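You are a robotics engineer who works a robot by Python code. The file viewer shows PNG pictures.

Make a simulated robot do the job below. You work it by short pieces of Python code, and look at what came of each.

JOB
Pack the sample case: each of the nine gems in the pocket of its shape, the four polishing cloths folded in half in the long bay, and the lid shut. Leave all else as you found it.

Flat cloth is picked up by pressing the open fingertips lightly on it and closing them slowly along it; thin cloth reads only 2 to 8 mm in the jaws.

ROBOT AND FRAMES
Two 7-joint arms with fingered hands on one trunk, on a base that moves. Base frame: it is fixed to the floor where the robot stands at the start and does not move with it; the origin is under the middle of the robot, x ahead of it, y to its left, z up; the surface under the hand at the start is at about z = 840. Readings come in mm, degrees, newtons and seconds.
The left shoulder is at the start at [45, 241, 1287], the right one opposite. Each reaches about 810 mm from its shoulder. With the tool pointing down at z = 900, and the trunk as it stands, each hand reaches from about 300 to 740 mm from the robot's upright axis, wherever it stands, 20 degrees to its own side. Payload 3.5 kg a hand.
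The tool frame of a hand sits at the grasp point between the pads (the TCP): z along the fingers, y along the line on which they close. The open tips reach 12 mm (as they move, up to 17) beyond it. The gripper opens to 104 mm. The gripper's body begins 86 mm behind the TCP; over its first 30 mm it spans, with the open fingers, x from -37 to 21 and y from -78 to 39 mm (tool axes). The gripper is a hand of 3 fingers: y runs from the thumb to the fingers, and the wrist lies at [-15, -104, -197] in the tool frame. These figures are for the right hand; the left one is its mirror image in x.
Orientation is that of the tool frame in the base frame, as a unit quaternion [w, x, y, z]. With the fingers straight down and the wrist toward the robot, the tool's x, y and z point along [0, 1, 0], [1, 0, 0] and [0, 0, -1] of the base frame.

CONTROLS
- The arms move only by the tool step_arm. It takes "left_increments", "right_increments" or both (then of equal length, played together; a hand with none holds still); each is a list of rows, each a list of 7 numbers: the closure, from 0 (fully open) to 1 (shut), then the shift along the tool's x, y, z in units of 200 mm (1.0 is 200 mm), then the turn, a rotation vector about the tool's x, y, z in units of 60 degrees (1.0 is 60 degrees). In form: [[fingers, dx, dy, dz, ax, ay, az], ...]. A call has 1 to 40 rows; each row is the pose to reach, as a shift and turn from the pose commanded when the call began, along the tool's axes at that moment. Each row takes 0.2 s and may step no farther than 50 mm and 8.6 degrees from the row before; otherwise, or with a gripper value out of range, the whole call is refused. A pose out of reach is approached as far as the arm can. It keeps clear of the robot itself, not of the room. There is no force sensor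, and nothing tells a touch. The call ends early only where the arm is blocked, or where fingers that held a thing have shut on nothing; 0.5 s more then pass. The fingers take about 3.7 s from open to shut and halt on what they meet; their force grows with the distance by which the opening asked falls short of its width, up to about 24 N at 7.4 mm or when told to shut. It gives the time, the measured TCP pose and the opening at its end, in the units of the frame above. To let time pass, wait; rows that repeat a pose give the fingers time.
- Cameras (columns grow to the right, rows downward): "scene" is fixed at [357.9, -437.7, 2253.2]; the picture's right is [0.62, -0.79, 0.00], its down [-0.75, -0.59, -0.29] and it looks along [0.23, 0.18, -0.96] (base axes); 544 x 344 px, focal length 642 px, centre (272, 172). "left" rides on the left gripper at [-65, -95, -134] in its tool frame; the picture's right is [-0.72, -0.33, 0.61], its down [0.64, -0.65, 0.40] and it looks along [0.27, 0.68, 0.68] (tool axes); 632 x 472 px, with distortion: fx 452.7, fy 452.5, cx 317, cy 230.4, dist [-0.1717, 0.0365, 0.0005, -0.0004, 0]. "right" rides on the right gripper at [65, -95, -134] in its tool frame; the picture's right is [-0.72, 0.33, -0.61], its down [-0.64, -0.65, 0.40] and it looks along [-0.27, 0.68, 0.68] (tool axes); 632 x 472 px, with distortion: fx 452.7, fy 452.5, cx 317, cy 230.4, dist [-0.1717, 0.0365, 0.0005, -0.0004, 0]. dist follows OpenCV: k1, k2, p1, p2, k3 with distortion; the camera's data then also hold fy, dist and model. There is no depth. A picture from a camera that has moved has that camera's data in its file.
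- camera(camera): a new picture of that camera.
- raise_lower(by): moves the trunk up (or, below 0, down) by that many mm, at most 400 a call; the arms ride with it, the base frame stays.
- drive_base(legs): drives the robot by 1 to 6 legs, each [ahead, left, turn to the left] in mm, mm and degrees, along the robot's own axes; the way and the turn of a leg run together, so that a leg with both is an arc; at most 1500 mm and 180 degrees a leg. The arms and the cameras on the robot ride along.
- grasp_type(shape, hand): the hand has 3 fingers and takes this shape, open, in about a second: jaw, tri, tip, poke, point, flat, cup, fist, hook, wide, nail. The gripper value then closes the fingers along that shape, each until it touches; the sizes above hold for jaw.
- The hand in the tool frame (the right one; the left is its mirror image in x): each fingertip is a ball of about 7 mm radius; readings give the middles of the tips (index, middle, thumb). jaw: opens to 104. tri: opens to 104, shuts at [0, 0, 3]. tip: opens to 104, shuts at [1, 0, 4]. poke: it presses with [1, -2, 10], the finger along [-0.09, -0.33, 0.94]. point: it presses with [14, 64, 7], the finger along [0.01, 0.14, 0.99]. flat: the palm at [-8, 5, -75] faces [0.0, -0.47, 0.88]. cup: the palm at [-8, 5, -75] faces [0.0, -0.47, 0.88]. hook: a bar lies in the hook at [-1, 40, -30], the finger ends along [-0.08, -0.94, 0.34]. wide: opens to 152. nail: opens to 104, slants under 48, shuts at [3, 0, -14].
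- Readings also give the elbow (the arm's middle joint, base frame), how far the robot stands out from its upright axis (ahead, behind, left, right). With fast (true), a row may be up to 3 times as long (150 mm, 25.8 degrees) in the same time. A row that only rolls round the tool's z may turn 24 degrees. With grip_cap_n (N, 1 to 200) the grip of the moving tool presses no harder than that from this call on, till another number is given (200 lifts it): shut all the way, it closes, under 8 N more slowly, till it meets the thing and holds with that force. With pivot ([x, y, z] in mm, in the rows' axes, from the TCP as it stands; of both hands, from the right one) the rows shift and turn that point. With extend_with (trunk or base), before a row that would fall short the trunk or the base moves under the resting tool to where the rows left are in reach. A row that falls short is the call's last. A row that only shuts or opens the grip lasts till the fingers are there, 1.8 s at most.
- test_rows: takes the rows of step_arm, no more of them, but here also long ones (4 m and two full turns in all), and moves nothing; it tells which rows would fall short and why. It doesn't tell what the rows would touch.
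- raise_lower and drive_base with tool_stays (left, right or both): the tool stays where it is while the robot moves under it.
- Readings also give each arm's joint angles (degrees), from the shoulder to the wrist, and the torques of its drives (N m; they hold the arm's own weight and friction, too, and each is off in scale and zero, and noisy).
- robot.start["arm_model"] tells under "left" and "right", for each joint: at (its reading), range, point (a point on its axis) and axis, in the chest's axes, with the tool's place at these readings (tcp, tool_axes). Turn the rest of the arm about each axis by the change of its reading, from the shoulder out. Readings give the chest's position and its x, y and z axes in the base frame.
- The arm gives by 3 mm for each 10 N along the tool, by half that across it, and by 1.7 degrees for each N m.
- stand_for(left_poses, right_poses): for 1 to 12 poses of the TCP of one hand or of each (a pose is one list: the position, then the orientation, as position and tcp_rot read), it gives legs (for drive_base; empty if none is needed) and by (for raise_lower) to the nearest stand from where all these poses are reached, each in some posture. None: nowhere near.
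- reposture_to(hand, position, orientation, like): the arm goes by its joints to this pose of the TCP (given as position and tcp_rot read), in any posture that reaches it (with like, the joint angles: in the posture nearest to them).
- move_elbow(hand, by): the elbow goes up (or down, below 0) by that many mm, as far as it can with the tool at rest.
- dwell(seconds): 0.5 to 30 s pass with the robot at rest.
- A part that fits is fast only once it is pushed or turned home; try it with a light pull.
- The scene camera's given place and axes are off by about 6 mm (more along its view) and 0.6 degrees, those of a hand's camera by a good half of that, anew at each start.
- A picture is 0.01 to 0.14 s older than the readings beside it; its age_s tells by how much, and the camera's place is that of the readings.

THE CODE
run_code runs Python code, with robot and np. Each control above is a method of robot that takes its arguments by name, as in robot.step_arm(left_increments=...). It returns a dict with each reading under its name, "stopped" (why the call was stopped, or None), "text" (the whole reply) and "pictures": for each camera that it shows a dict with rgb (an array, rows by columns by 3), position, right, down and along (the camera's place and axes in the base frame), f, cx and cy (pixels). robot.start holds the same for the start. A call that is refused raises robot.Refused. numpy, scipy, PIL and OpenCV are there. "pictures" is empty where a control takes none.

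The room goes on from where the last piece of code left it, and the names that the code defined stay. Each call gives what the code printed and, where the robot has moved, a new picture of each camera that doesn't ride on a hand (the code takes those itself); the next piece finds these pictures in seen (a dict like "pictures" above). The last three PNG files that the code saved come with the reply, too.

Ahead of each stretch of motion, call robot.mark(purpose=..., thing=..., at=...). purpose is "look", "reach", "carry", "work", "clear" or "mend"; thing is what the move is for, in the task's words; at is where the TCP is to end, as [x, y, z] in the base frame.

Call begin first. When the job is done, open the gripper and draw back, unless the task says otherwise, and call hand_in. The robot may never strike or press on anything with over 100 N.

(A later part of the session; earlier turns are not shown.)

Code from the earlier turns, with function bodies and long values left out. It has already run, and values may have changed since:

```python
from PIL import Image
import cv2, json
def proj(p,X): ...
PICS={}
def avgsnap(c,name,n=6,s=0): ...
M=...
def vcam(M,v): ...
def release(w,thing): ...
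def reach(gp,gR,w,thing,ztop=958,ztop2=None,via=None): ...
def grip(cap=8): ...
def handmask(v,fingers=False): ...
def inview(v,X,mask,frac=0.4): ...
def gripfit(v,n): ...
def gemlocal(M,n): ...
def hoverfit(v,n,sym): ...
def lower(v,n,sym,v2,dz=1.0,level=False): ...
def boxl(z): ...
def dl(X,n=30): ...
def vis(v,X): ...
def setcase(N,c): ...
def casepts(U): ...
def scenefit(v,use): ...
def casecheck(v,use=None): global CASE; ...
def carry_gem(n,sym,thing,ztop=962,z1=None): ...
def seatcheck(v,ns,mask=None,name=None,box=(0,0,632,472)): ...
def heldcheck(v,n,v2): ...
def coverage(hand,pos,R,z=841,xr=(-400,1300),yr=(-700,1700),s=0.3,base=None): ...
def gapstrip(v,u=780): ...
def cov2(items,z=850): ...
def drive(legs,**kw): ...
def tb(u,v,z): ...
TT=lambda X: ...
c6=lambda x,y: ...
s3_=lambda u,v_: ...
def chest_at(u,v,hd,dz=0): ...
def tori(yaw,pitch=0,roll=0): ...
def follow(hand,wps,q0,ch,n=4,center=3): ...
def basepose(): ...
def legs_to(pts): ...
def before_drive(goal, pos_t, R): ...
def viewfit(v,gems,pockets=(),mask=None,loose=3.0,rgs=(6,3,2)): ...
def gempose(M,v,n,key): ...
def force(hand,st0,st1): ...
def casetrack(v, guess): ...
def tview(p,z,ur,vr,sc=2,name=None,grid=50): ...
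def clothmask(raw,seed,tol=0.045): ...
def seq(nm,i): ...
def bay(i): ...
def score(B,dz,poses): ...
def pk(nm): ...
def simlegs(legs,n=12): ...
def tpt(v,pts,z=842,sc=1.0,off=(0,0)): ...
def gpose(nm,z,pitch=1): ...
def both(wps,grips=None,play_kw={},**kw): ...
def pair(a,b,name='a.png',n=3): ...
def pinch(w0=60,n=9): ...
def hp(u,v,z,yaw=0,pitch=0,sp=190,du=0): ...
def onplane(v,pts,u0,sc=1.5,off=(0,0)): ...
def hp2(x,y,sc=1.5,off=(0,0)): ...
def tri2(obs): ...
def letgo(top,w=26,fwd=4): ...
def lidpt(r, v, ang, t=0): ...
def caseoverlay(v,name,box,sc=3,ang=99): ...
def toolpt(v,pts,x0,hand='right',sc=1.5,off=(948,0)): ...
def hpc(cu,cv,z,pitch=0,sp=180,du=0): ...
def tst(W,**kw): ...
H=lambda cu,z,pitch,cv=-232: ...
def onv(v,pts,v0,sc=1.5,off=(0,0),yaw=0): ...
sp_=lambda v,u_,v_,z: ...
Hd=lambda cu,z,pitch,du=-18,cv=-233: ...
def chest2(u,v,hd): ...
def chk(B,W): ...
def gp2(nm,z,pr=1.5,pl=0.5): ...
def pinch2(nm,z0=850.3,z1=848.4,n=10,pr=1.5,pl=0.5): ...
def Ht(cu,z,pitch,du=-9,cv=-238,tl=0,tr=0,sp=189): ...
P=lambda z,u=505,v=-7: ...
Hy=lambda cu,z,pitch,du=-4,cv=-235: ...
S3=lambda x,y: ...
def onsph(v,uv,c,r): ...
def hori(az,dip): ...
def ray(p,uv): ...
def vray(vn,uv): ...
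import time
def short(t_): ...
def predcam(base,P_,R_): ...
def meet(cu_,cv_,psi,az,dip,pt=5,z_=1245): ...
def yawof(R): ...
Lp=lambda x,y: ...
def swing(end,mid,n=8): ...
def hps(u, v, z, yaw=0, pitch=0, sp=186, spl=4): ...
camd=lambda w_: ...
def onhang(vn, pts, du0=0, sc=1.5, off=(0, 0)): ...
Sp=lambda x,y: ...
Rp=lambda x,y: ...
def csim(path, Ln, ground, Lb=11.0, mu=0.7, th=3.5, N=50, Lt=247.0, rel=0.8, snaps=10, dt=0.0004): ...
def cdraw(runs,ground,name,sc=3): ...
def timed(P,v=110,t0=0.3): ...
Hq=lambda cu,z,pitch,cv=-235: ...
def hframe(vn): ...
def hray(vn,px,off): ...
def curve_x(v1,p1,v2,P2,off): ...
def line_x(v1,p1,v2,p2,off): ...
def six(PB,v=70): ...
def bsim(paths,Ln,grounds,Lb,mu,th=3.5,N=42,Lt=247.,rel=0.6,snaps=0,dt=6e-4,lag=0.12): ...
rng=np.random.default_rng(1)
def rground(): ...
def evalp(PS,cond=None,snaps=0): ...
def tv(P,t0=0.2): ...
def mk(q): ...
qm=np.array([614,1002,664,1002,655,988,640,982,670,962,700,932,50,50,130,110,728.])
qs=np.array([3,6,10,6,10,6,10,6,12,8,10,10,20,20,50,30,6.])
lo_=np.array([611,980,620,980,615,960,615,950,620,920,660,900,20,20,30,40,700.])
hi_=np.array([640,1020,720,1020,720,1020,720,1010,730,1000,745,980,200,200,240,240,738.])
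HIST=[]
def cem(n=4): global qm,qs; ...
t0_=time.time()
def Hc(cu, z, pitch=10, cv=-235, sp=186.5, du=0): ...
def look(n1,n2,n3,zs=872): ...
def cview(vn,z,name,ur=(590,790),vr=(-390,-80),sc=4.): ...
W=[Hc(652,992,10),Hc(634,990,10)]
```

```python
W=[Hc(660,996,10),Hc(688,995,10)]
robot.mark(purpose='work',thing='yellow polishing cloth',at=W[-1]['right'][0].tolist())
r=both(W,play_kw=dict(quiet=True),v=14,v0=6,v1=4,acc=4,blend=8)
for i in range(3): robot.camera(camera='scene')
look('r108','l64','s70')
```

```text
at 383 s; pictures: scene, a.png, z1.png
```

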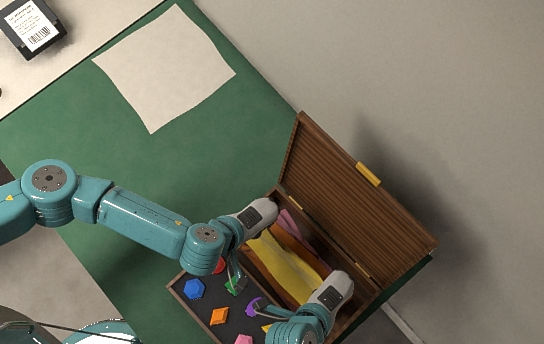

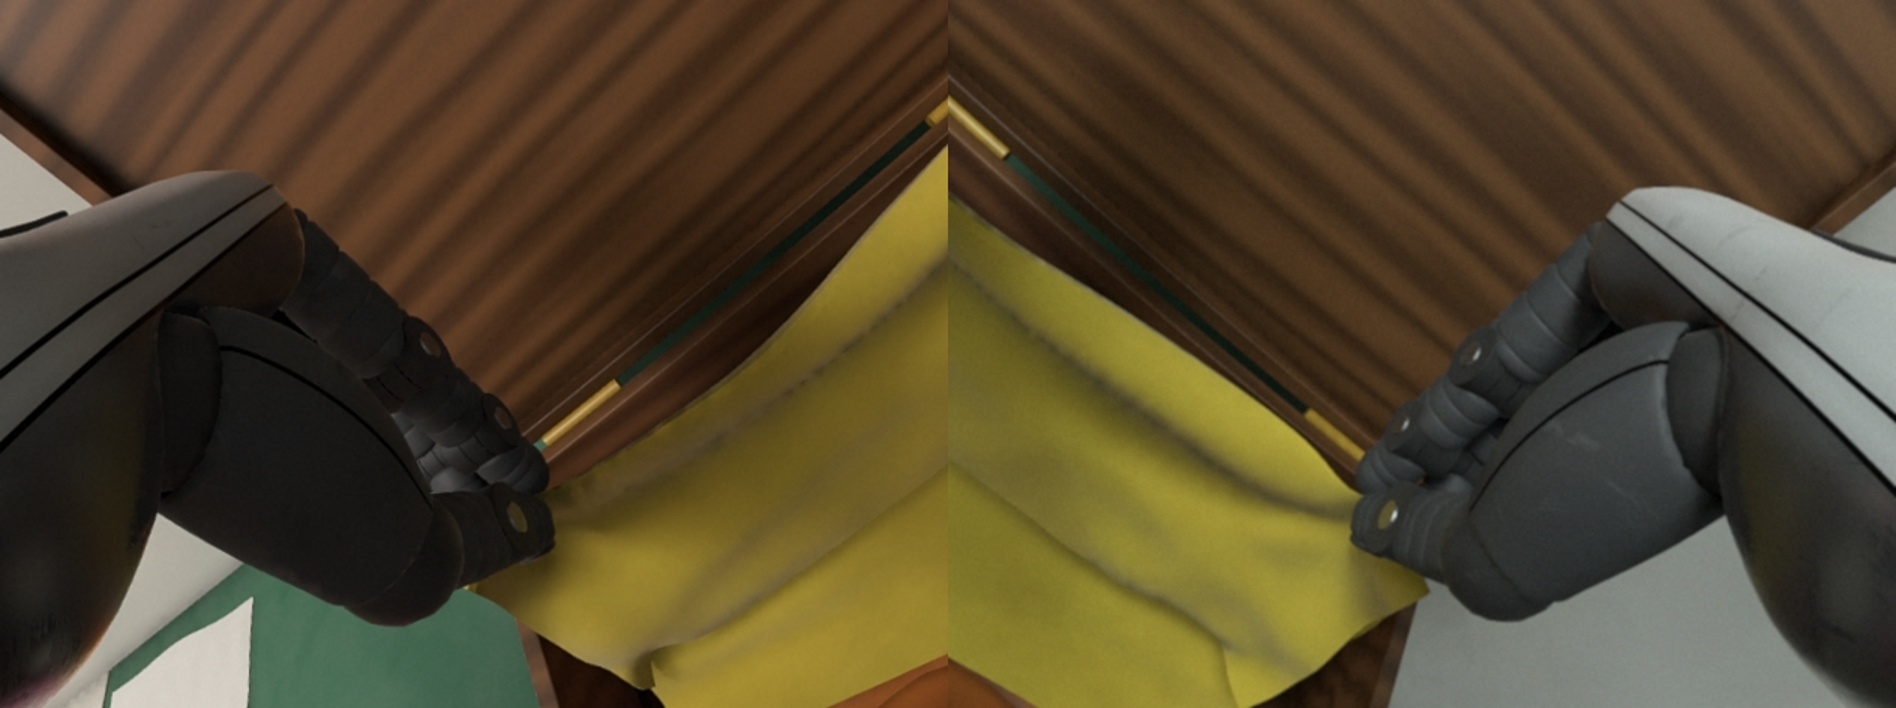

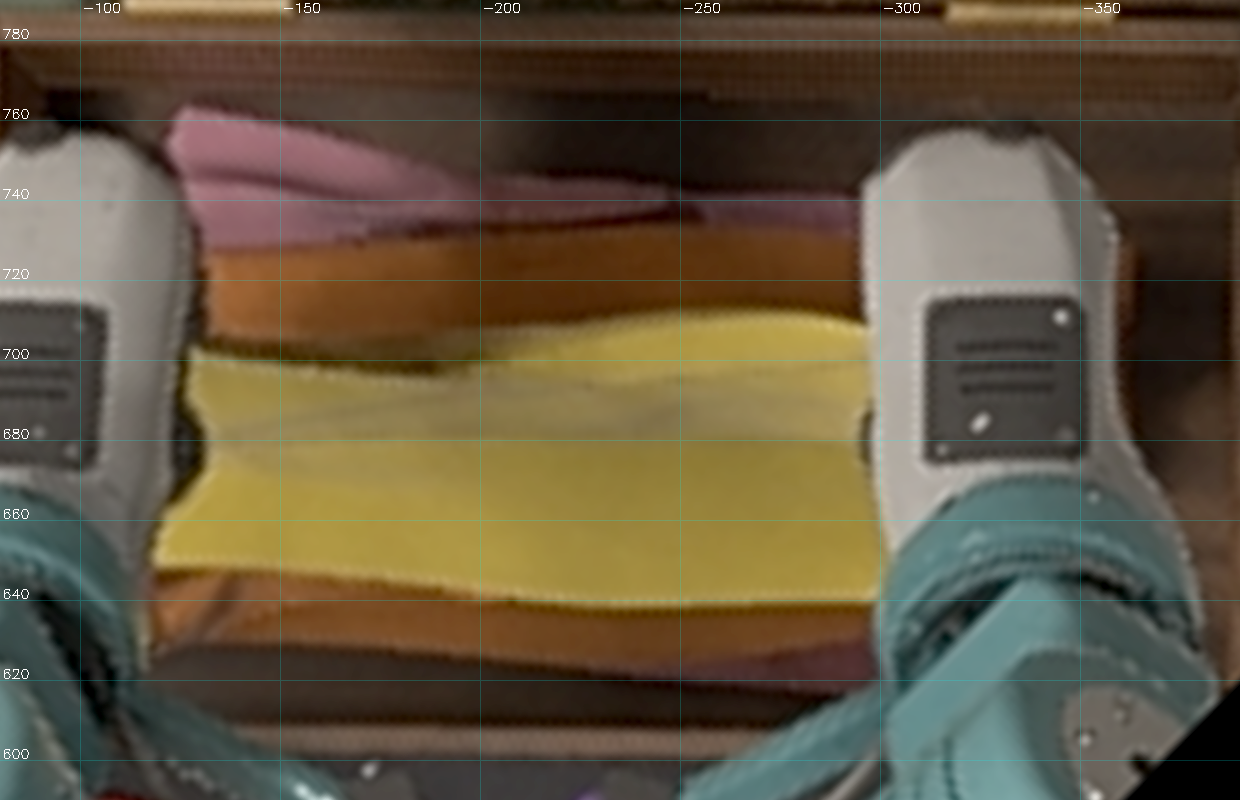

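```python
W=[Hc(678,984,10),Hc(650,983,10)]
robot.mark(purpose='work',thing='yellow polishing cloth',at=W[-1]['right'][0].tolist())
r=both(W,play_kw=dict(quiet=True),v=9,v0=5,v1=3,acc=3,blend=6)
for i in range(4): robot.camera(camera='scene')
look('r109','l65','s71')
```

```text
at 385 s; pictures: scene, a.png, z1.png
```

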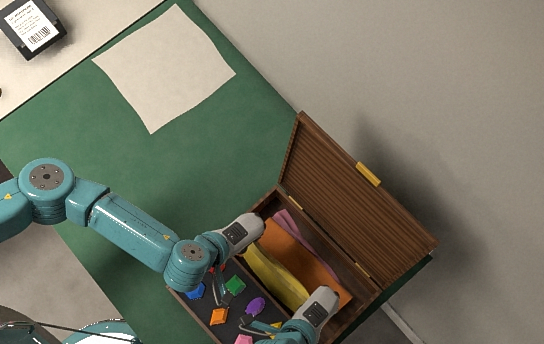

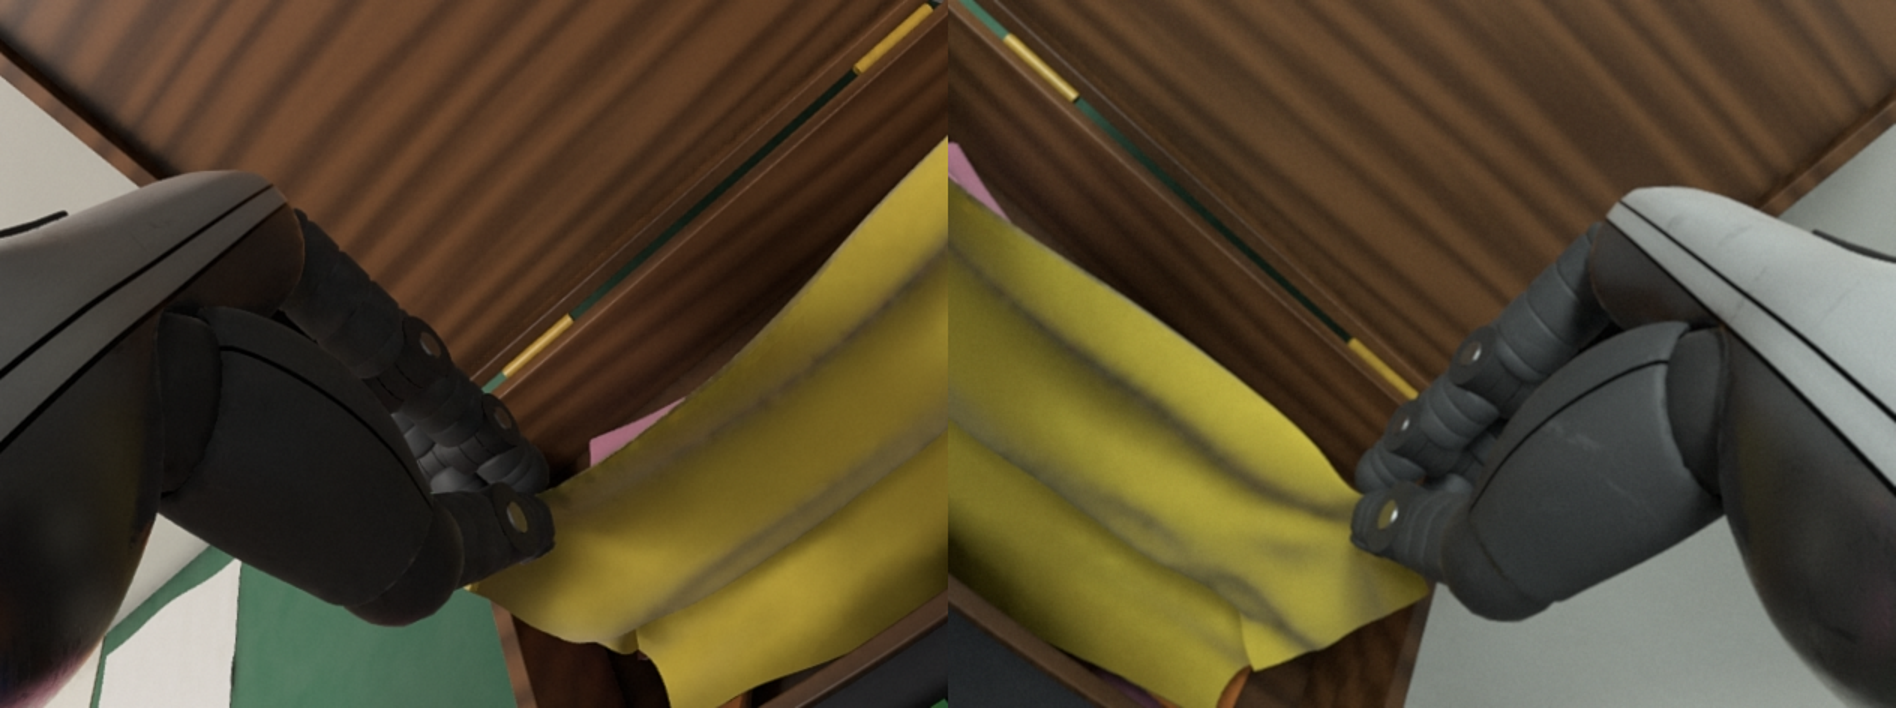

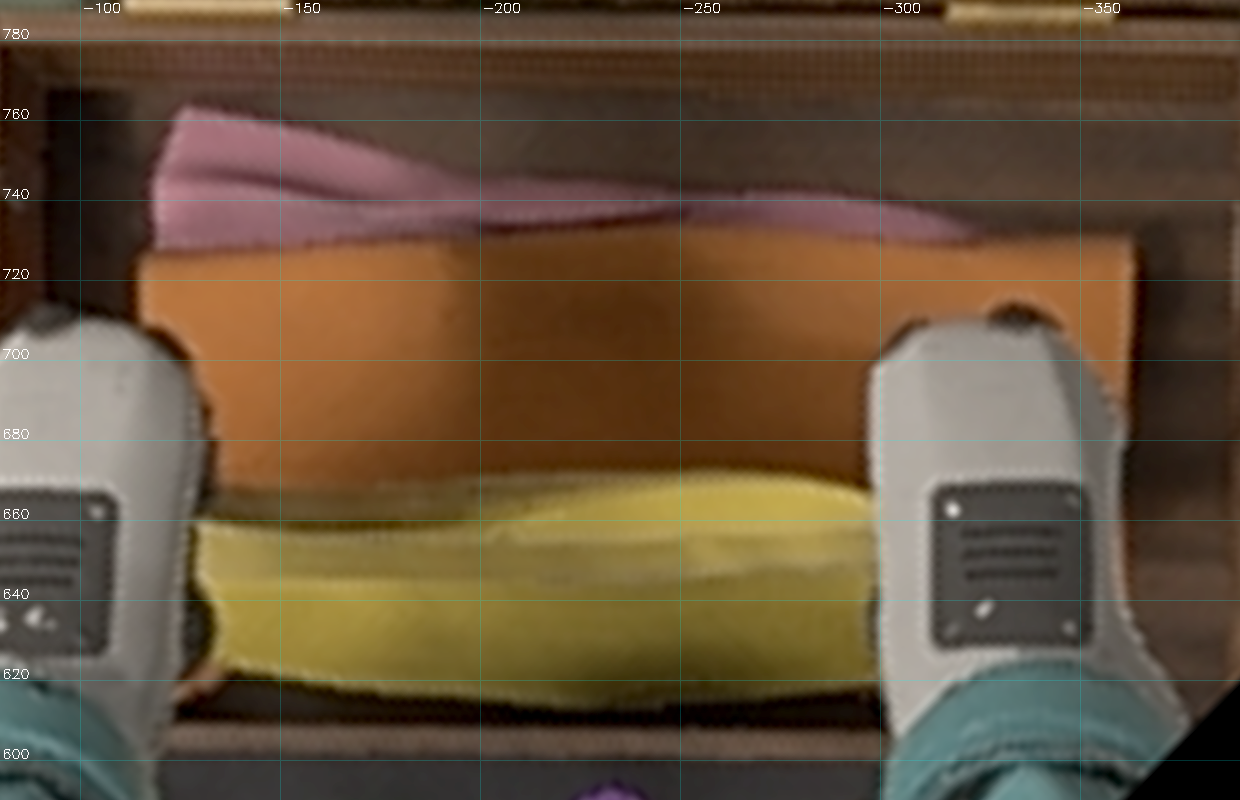

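```python
W=[Hc(656,962,10),Hc(678,934,10)]
robot.mark(purpose='work',thing='yellow polishing cloth',at=W[-1]['right'][0].tolist())
r=both(W,play_kw=dict(quiet=True),v=11,v0=6,v1=4,acc=3,blend=10)
for i in range(2): robot.camera(camera='scene')
look('r110','l66','s72',878)
```

```text
at 387 s; pictures: scene, a.png, z1.png
```

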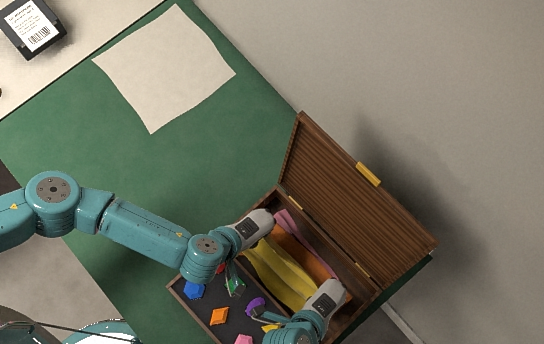

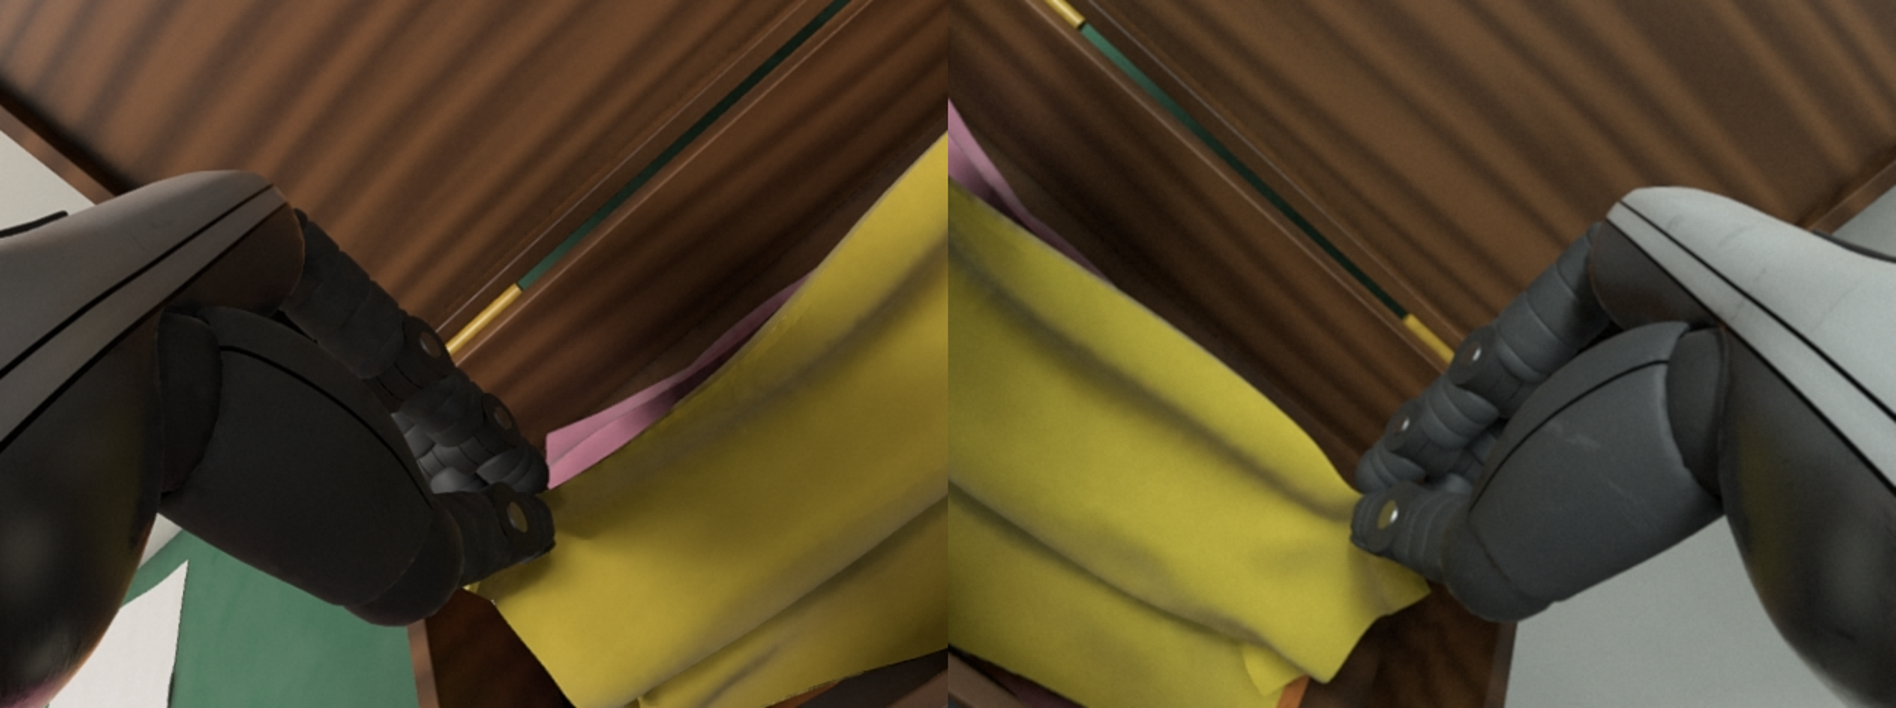

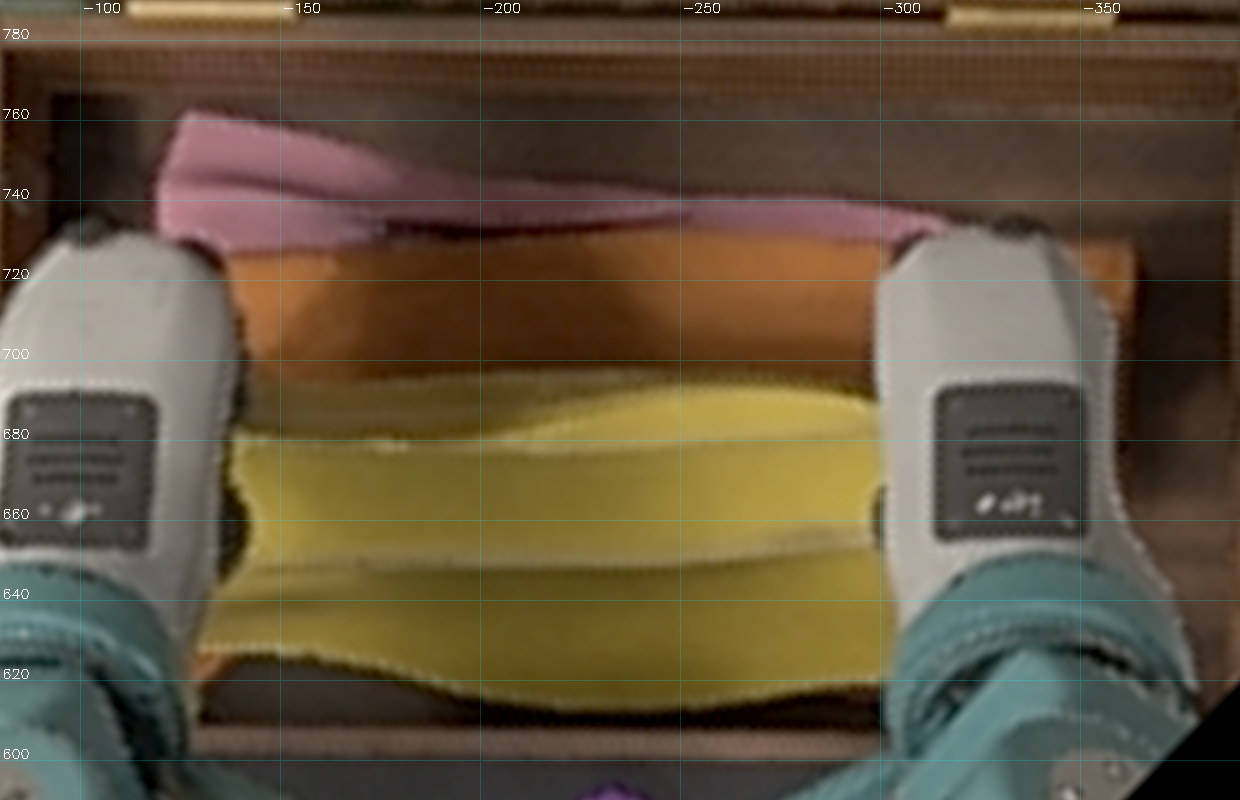

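```python
W=[Hc(702,914,14),Hc(719,895,18)]
robot.mark(purpose='work',thing='yellow polishing cloth',at=W[-1]['right'][0].tolist())
r=both(W,play_kw=dict(quiet=True),v=12,v0=6,v1=4,acc=3,blend=10)
look('r111','l67','s73',880)
```

```text
at 389 s; pictures: scene, a.png, z1.png
```

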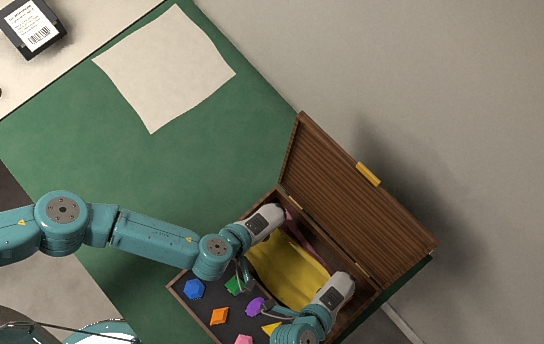

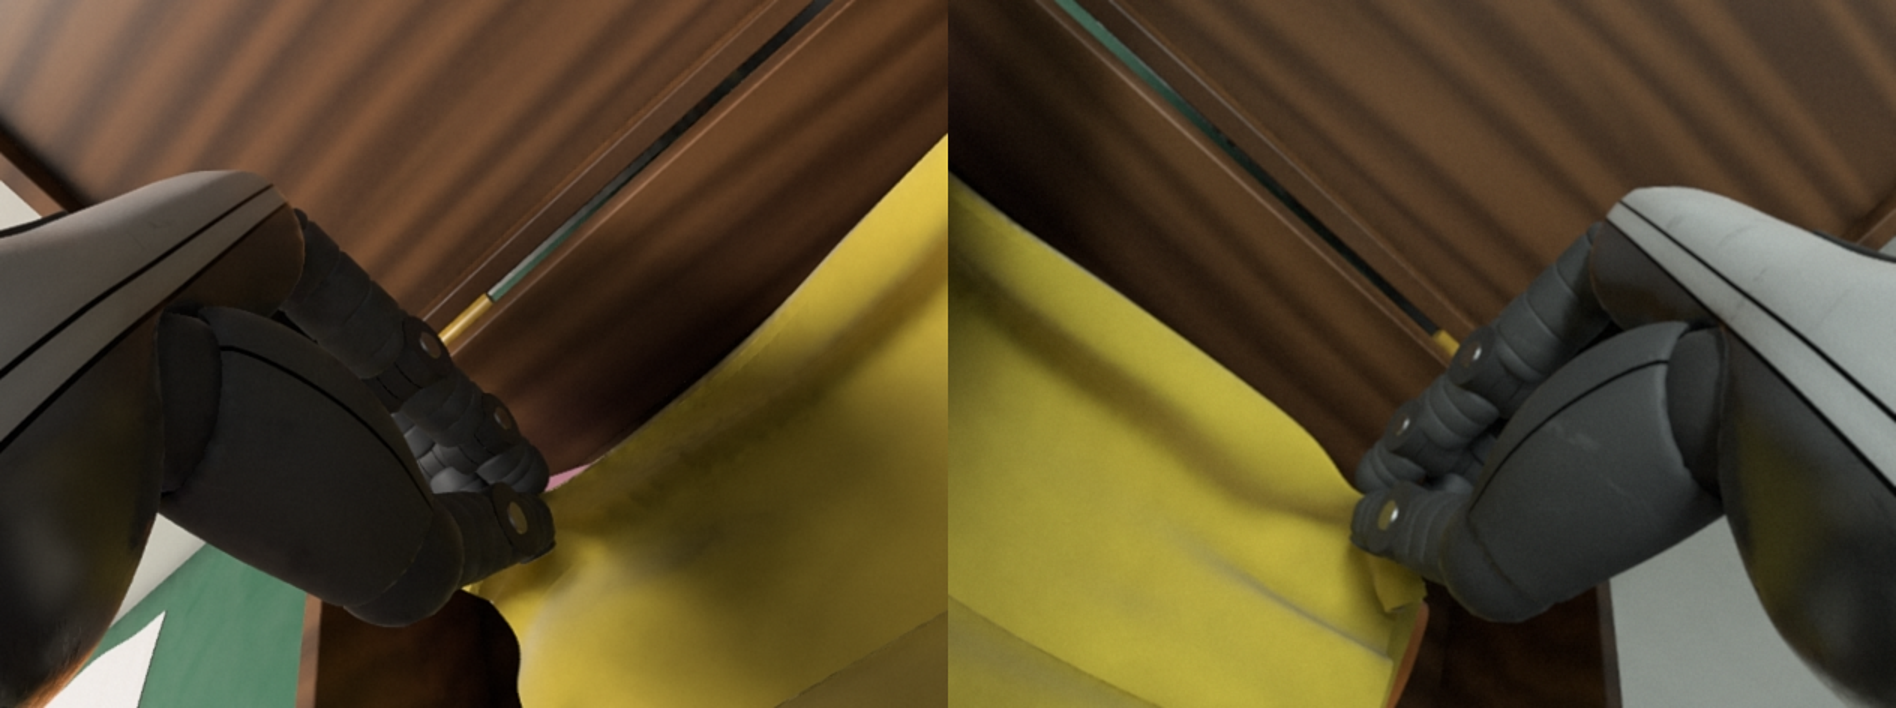

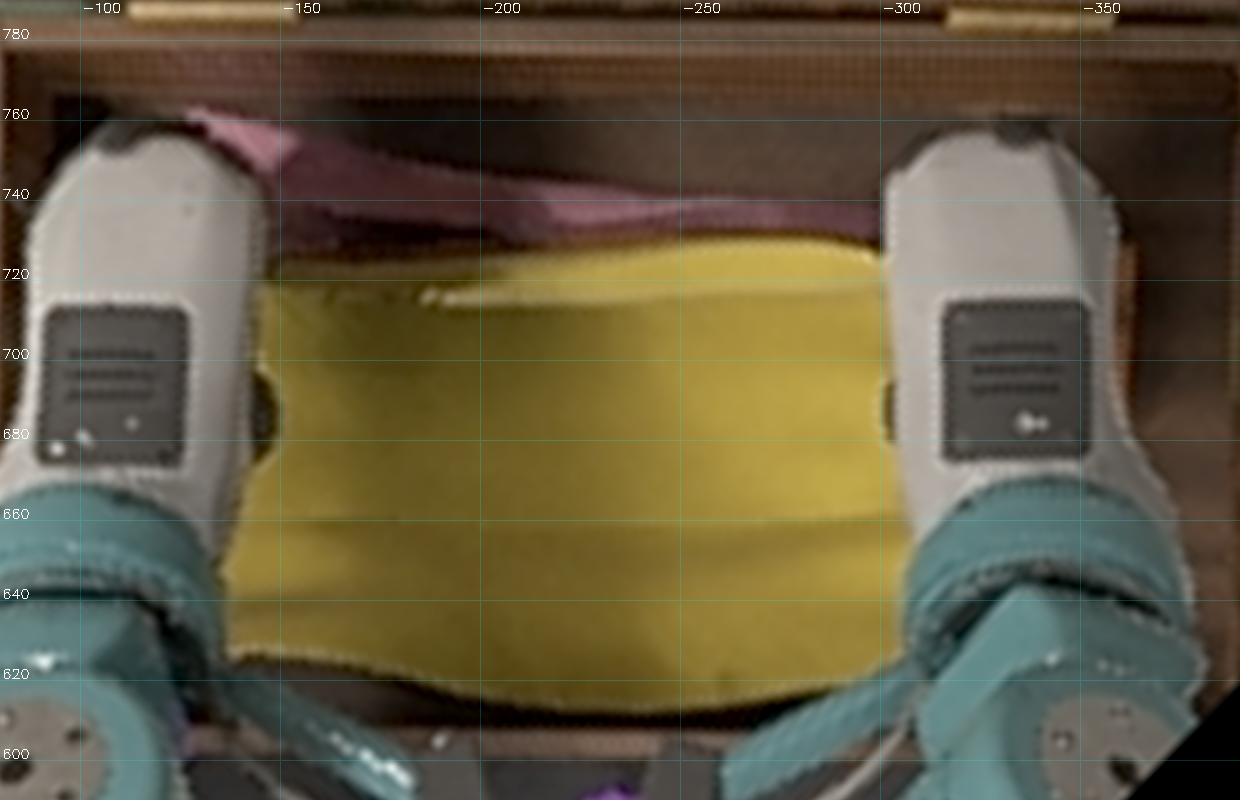

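```python
pair('r111','l67',n=10)
def enh(vn,box,sc,name):
    im=np.array(PICS[vn]['rgb']).astype(float)[box[1]:box[3],box[0]:box[2]]; lo,hi=np.percentile(im.sum(2)/3,[3,99.5]); im=np.clip((im-lo*0.7)/(hi*1.45-lo*0.7),0,1)
    Image.fromarray((im*255).astype(np.uint8)).resize(((box[2]-box[0])*sc,(box[3]-box[1])*sc),Image.BICUBIC).save(name)
enh('r111',(0,330,330,472),5,'z1.png'); enh('l67',(320,330,632,472),5,'z2.png')
p=avgsnap('scene','s73',16); enh('s73',(235,225,325,320),11,'z3.png')
```

```text
at 389 s; pictures: z1.png, z2.png, z3.png
```

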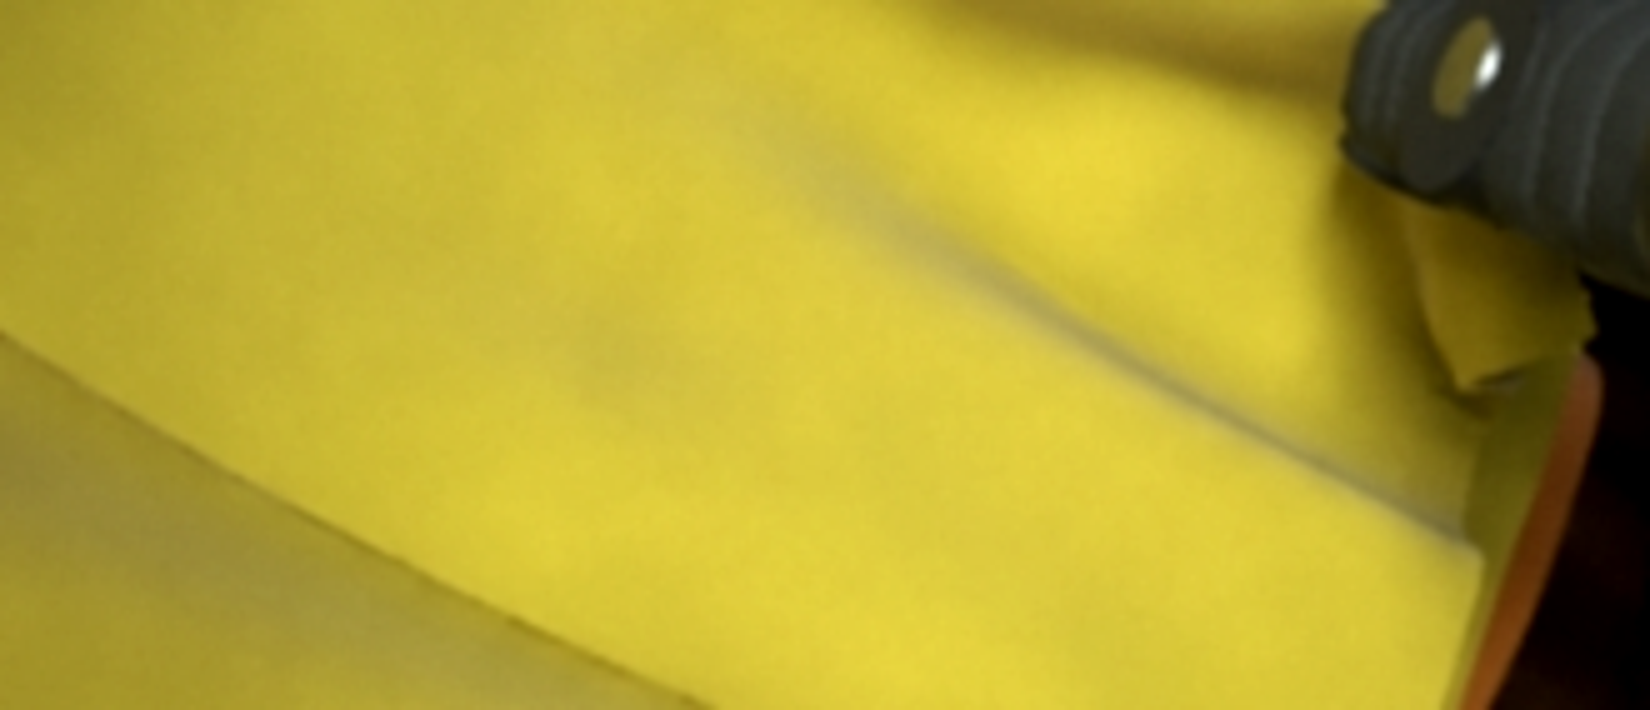

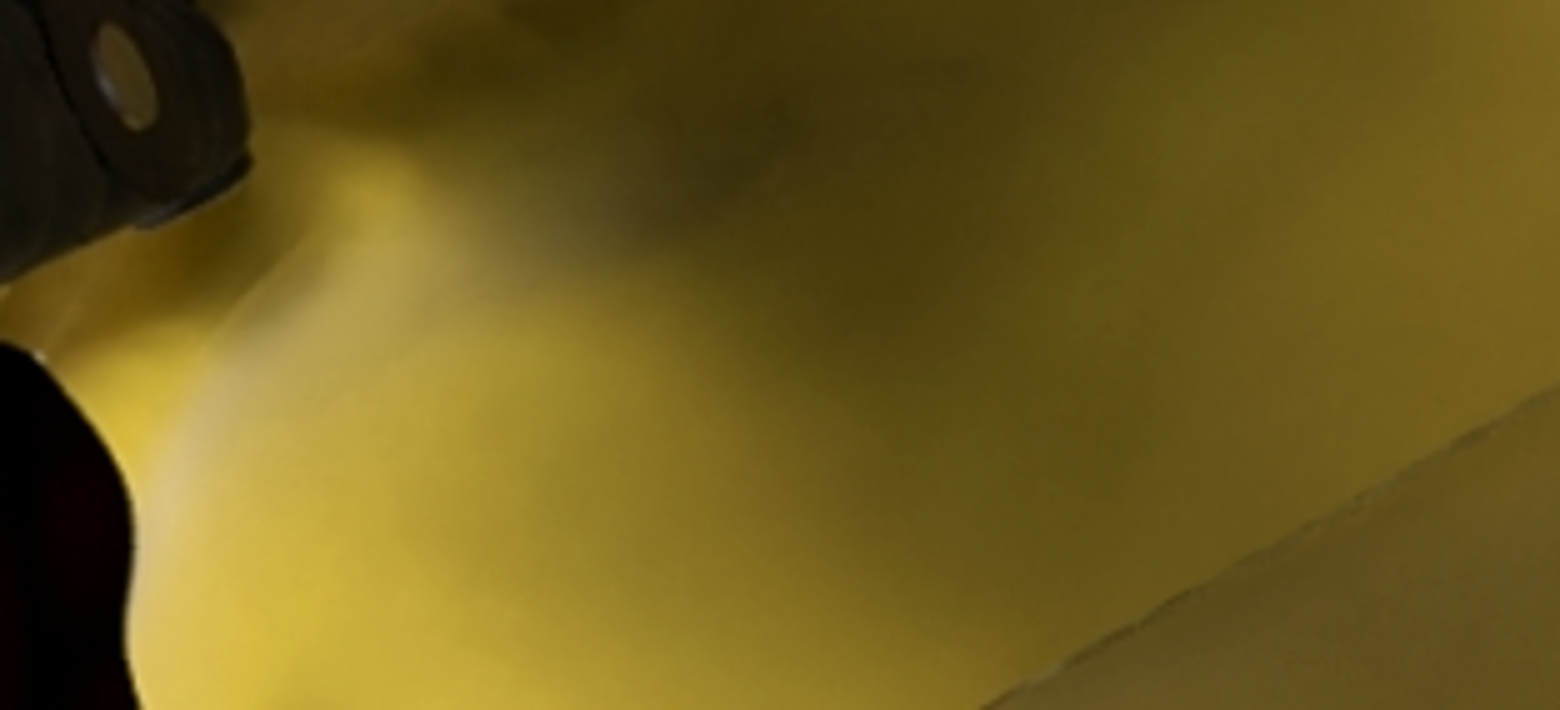

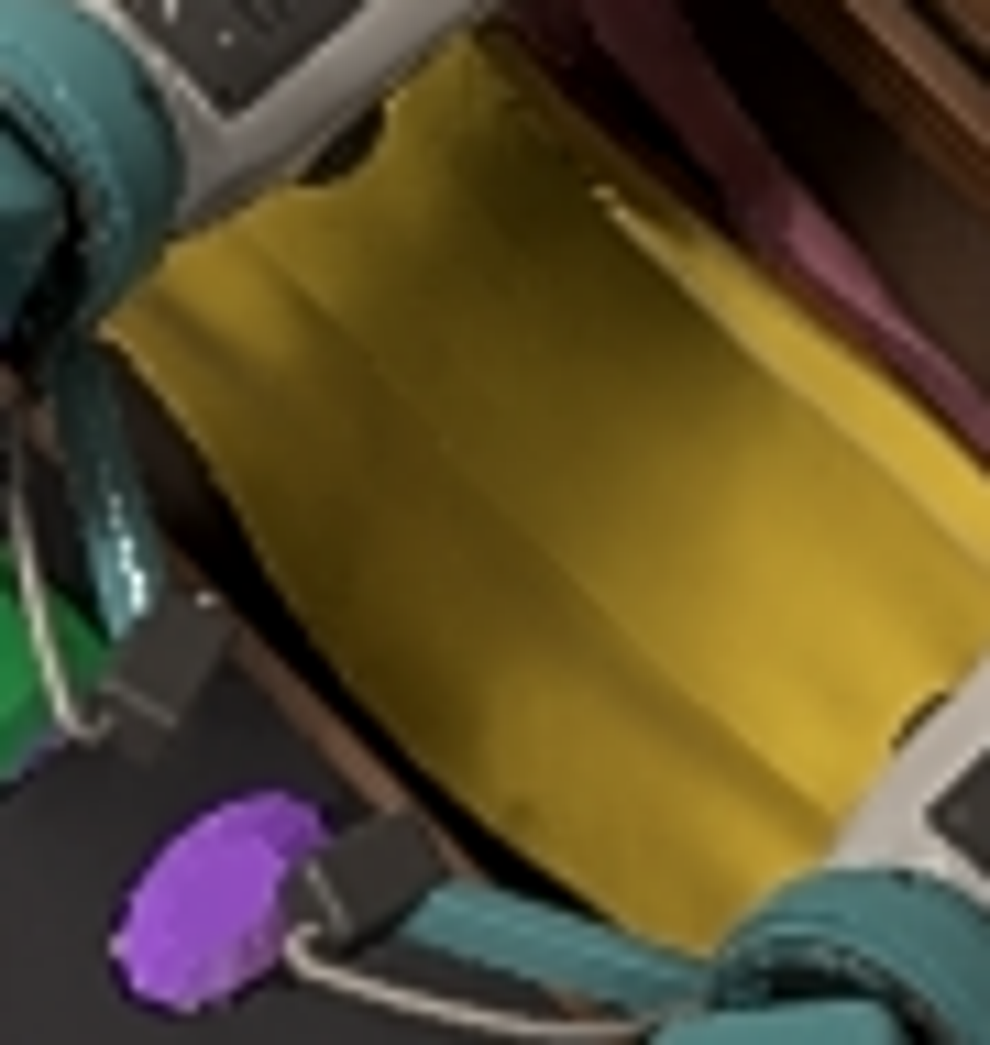

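```python
W=[Hc(714,891,8),Hc(698,888,-4)]
robot.mark(purpose='work',thing='yellow polishing cloth',at=W[-1]['right'][0].tolist())
r=both(W,play_kw=dict(quiet=True),v=7,w=4.5,v0=5,v1=3,acc=3,blend=5)
look('r112','l68','s74',880)
```

```text
at 391 s; pictures: scene, a.png, z1.png
```

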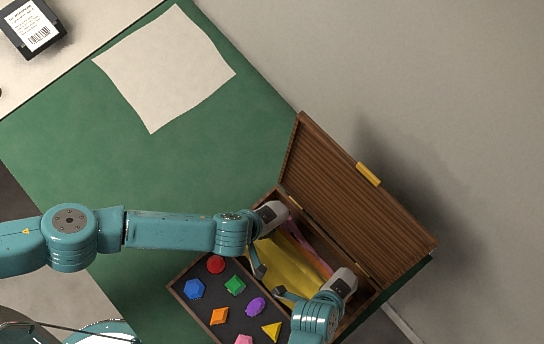

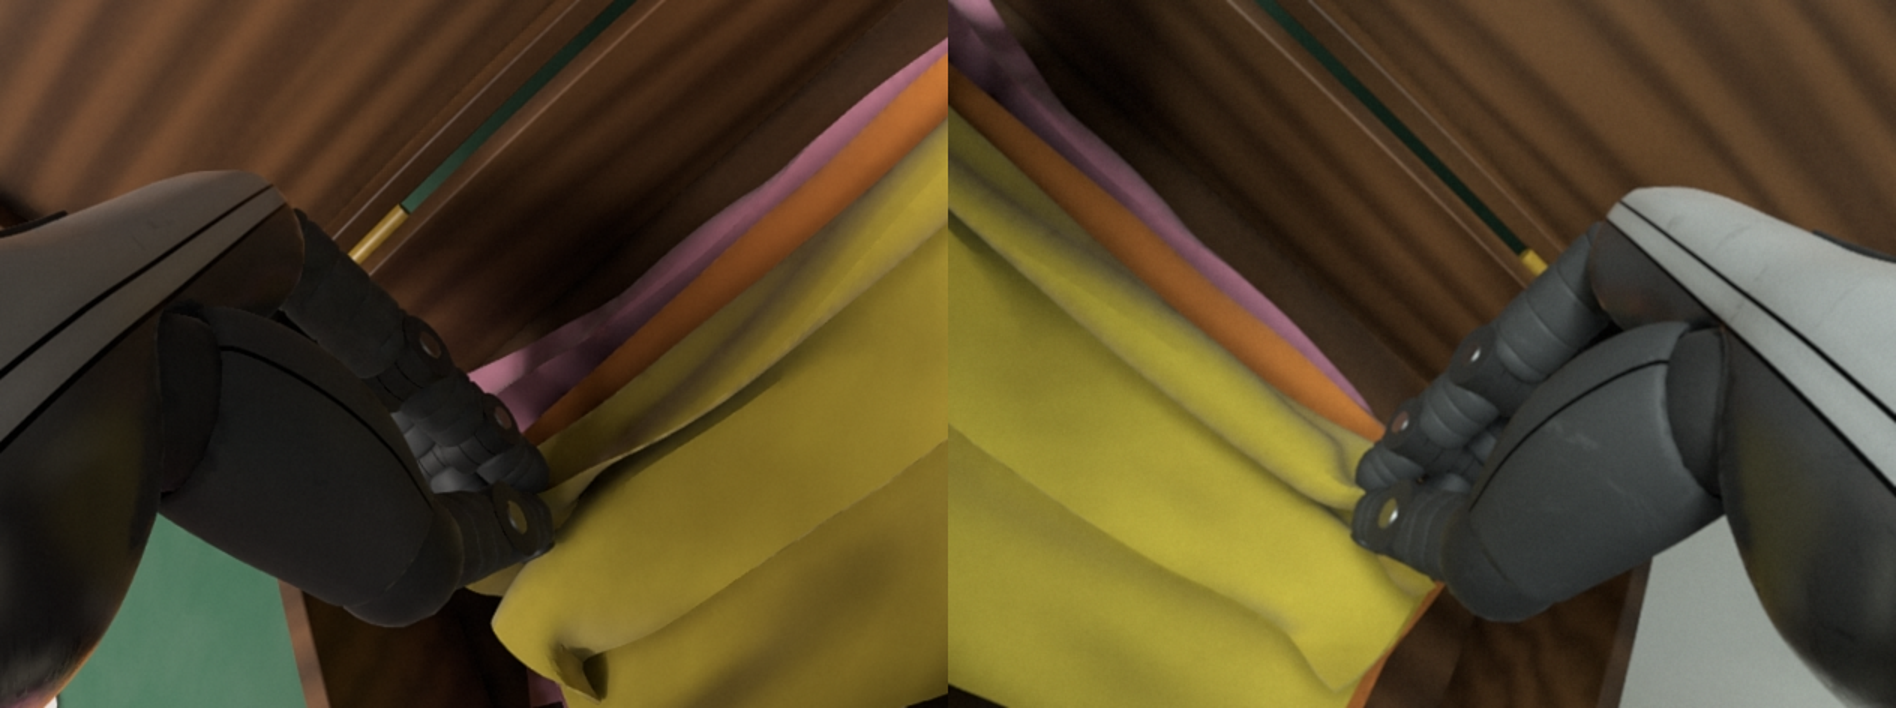

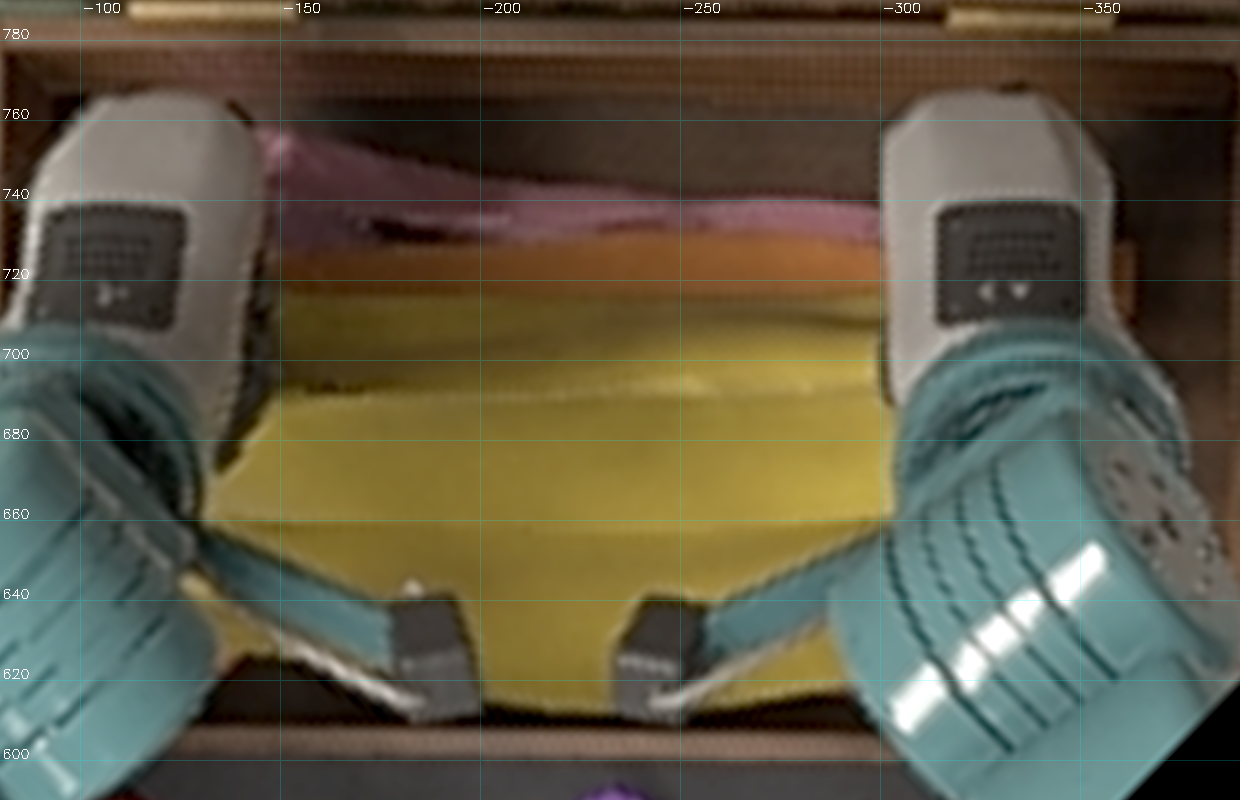

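```python
pair('r112','l68',n=10)
enh('r112',(130,340,340,472),7,'z1.png'); enh('l68',(300,350,500,472),7,'z2.png')
```

```text
at 391 s; pictures: a.png, z1.png, z2.png
```

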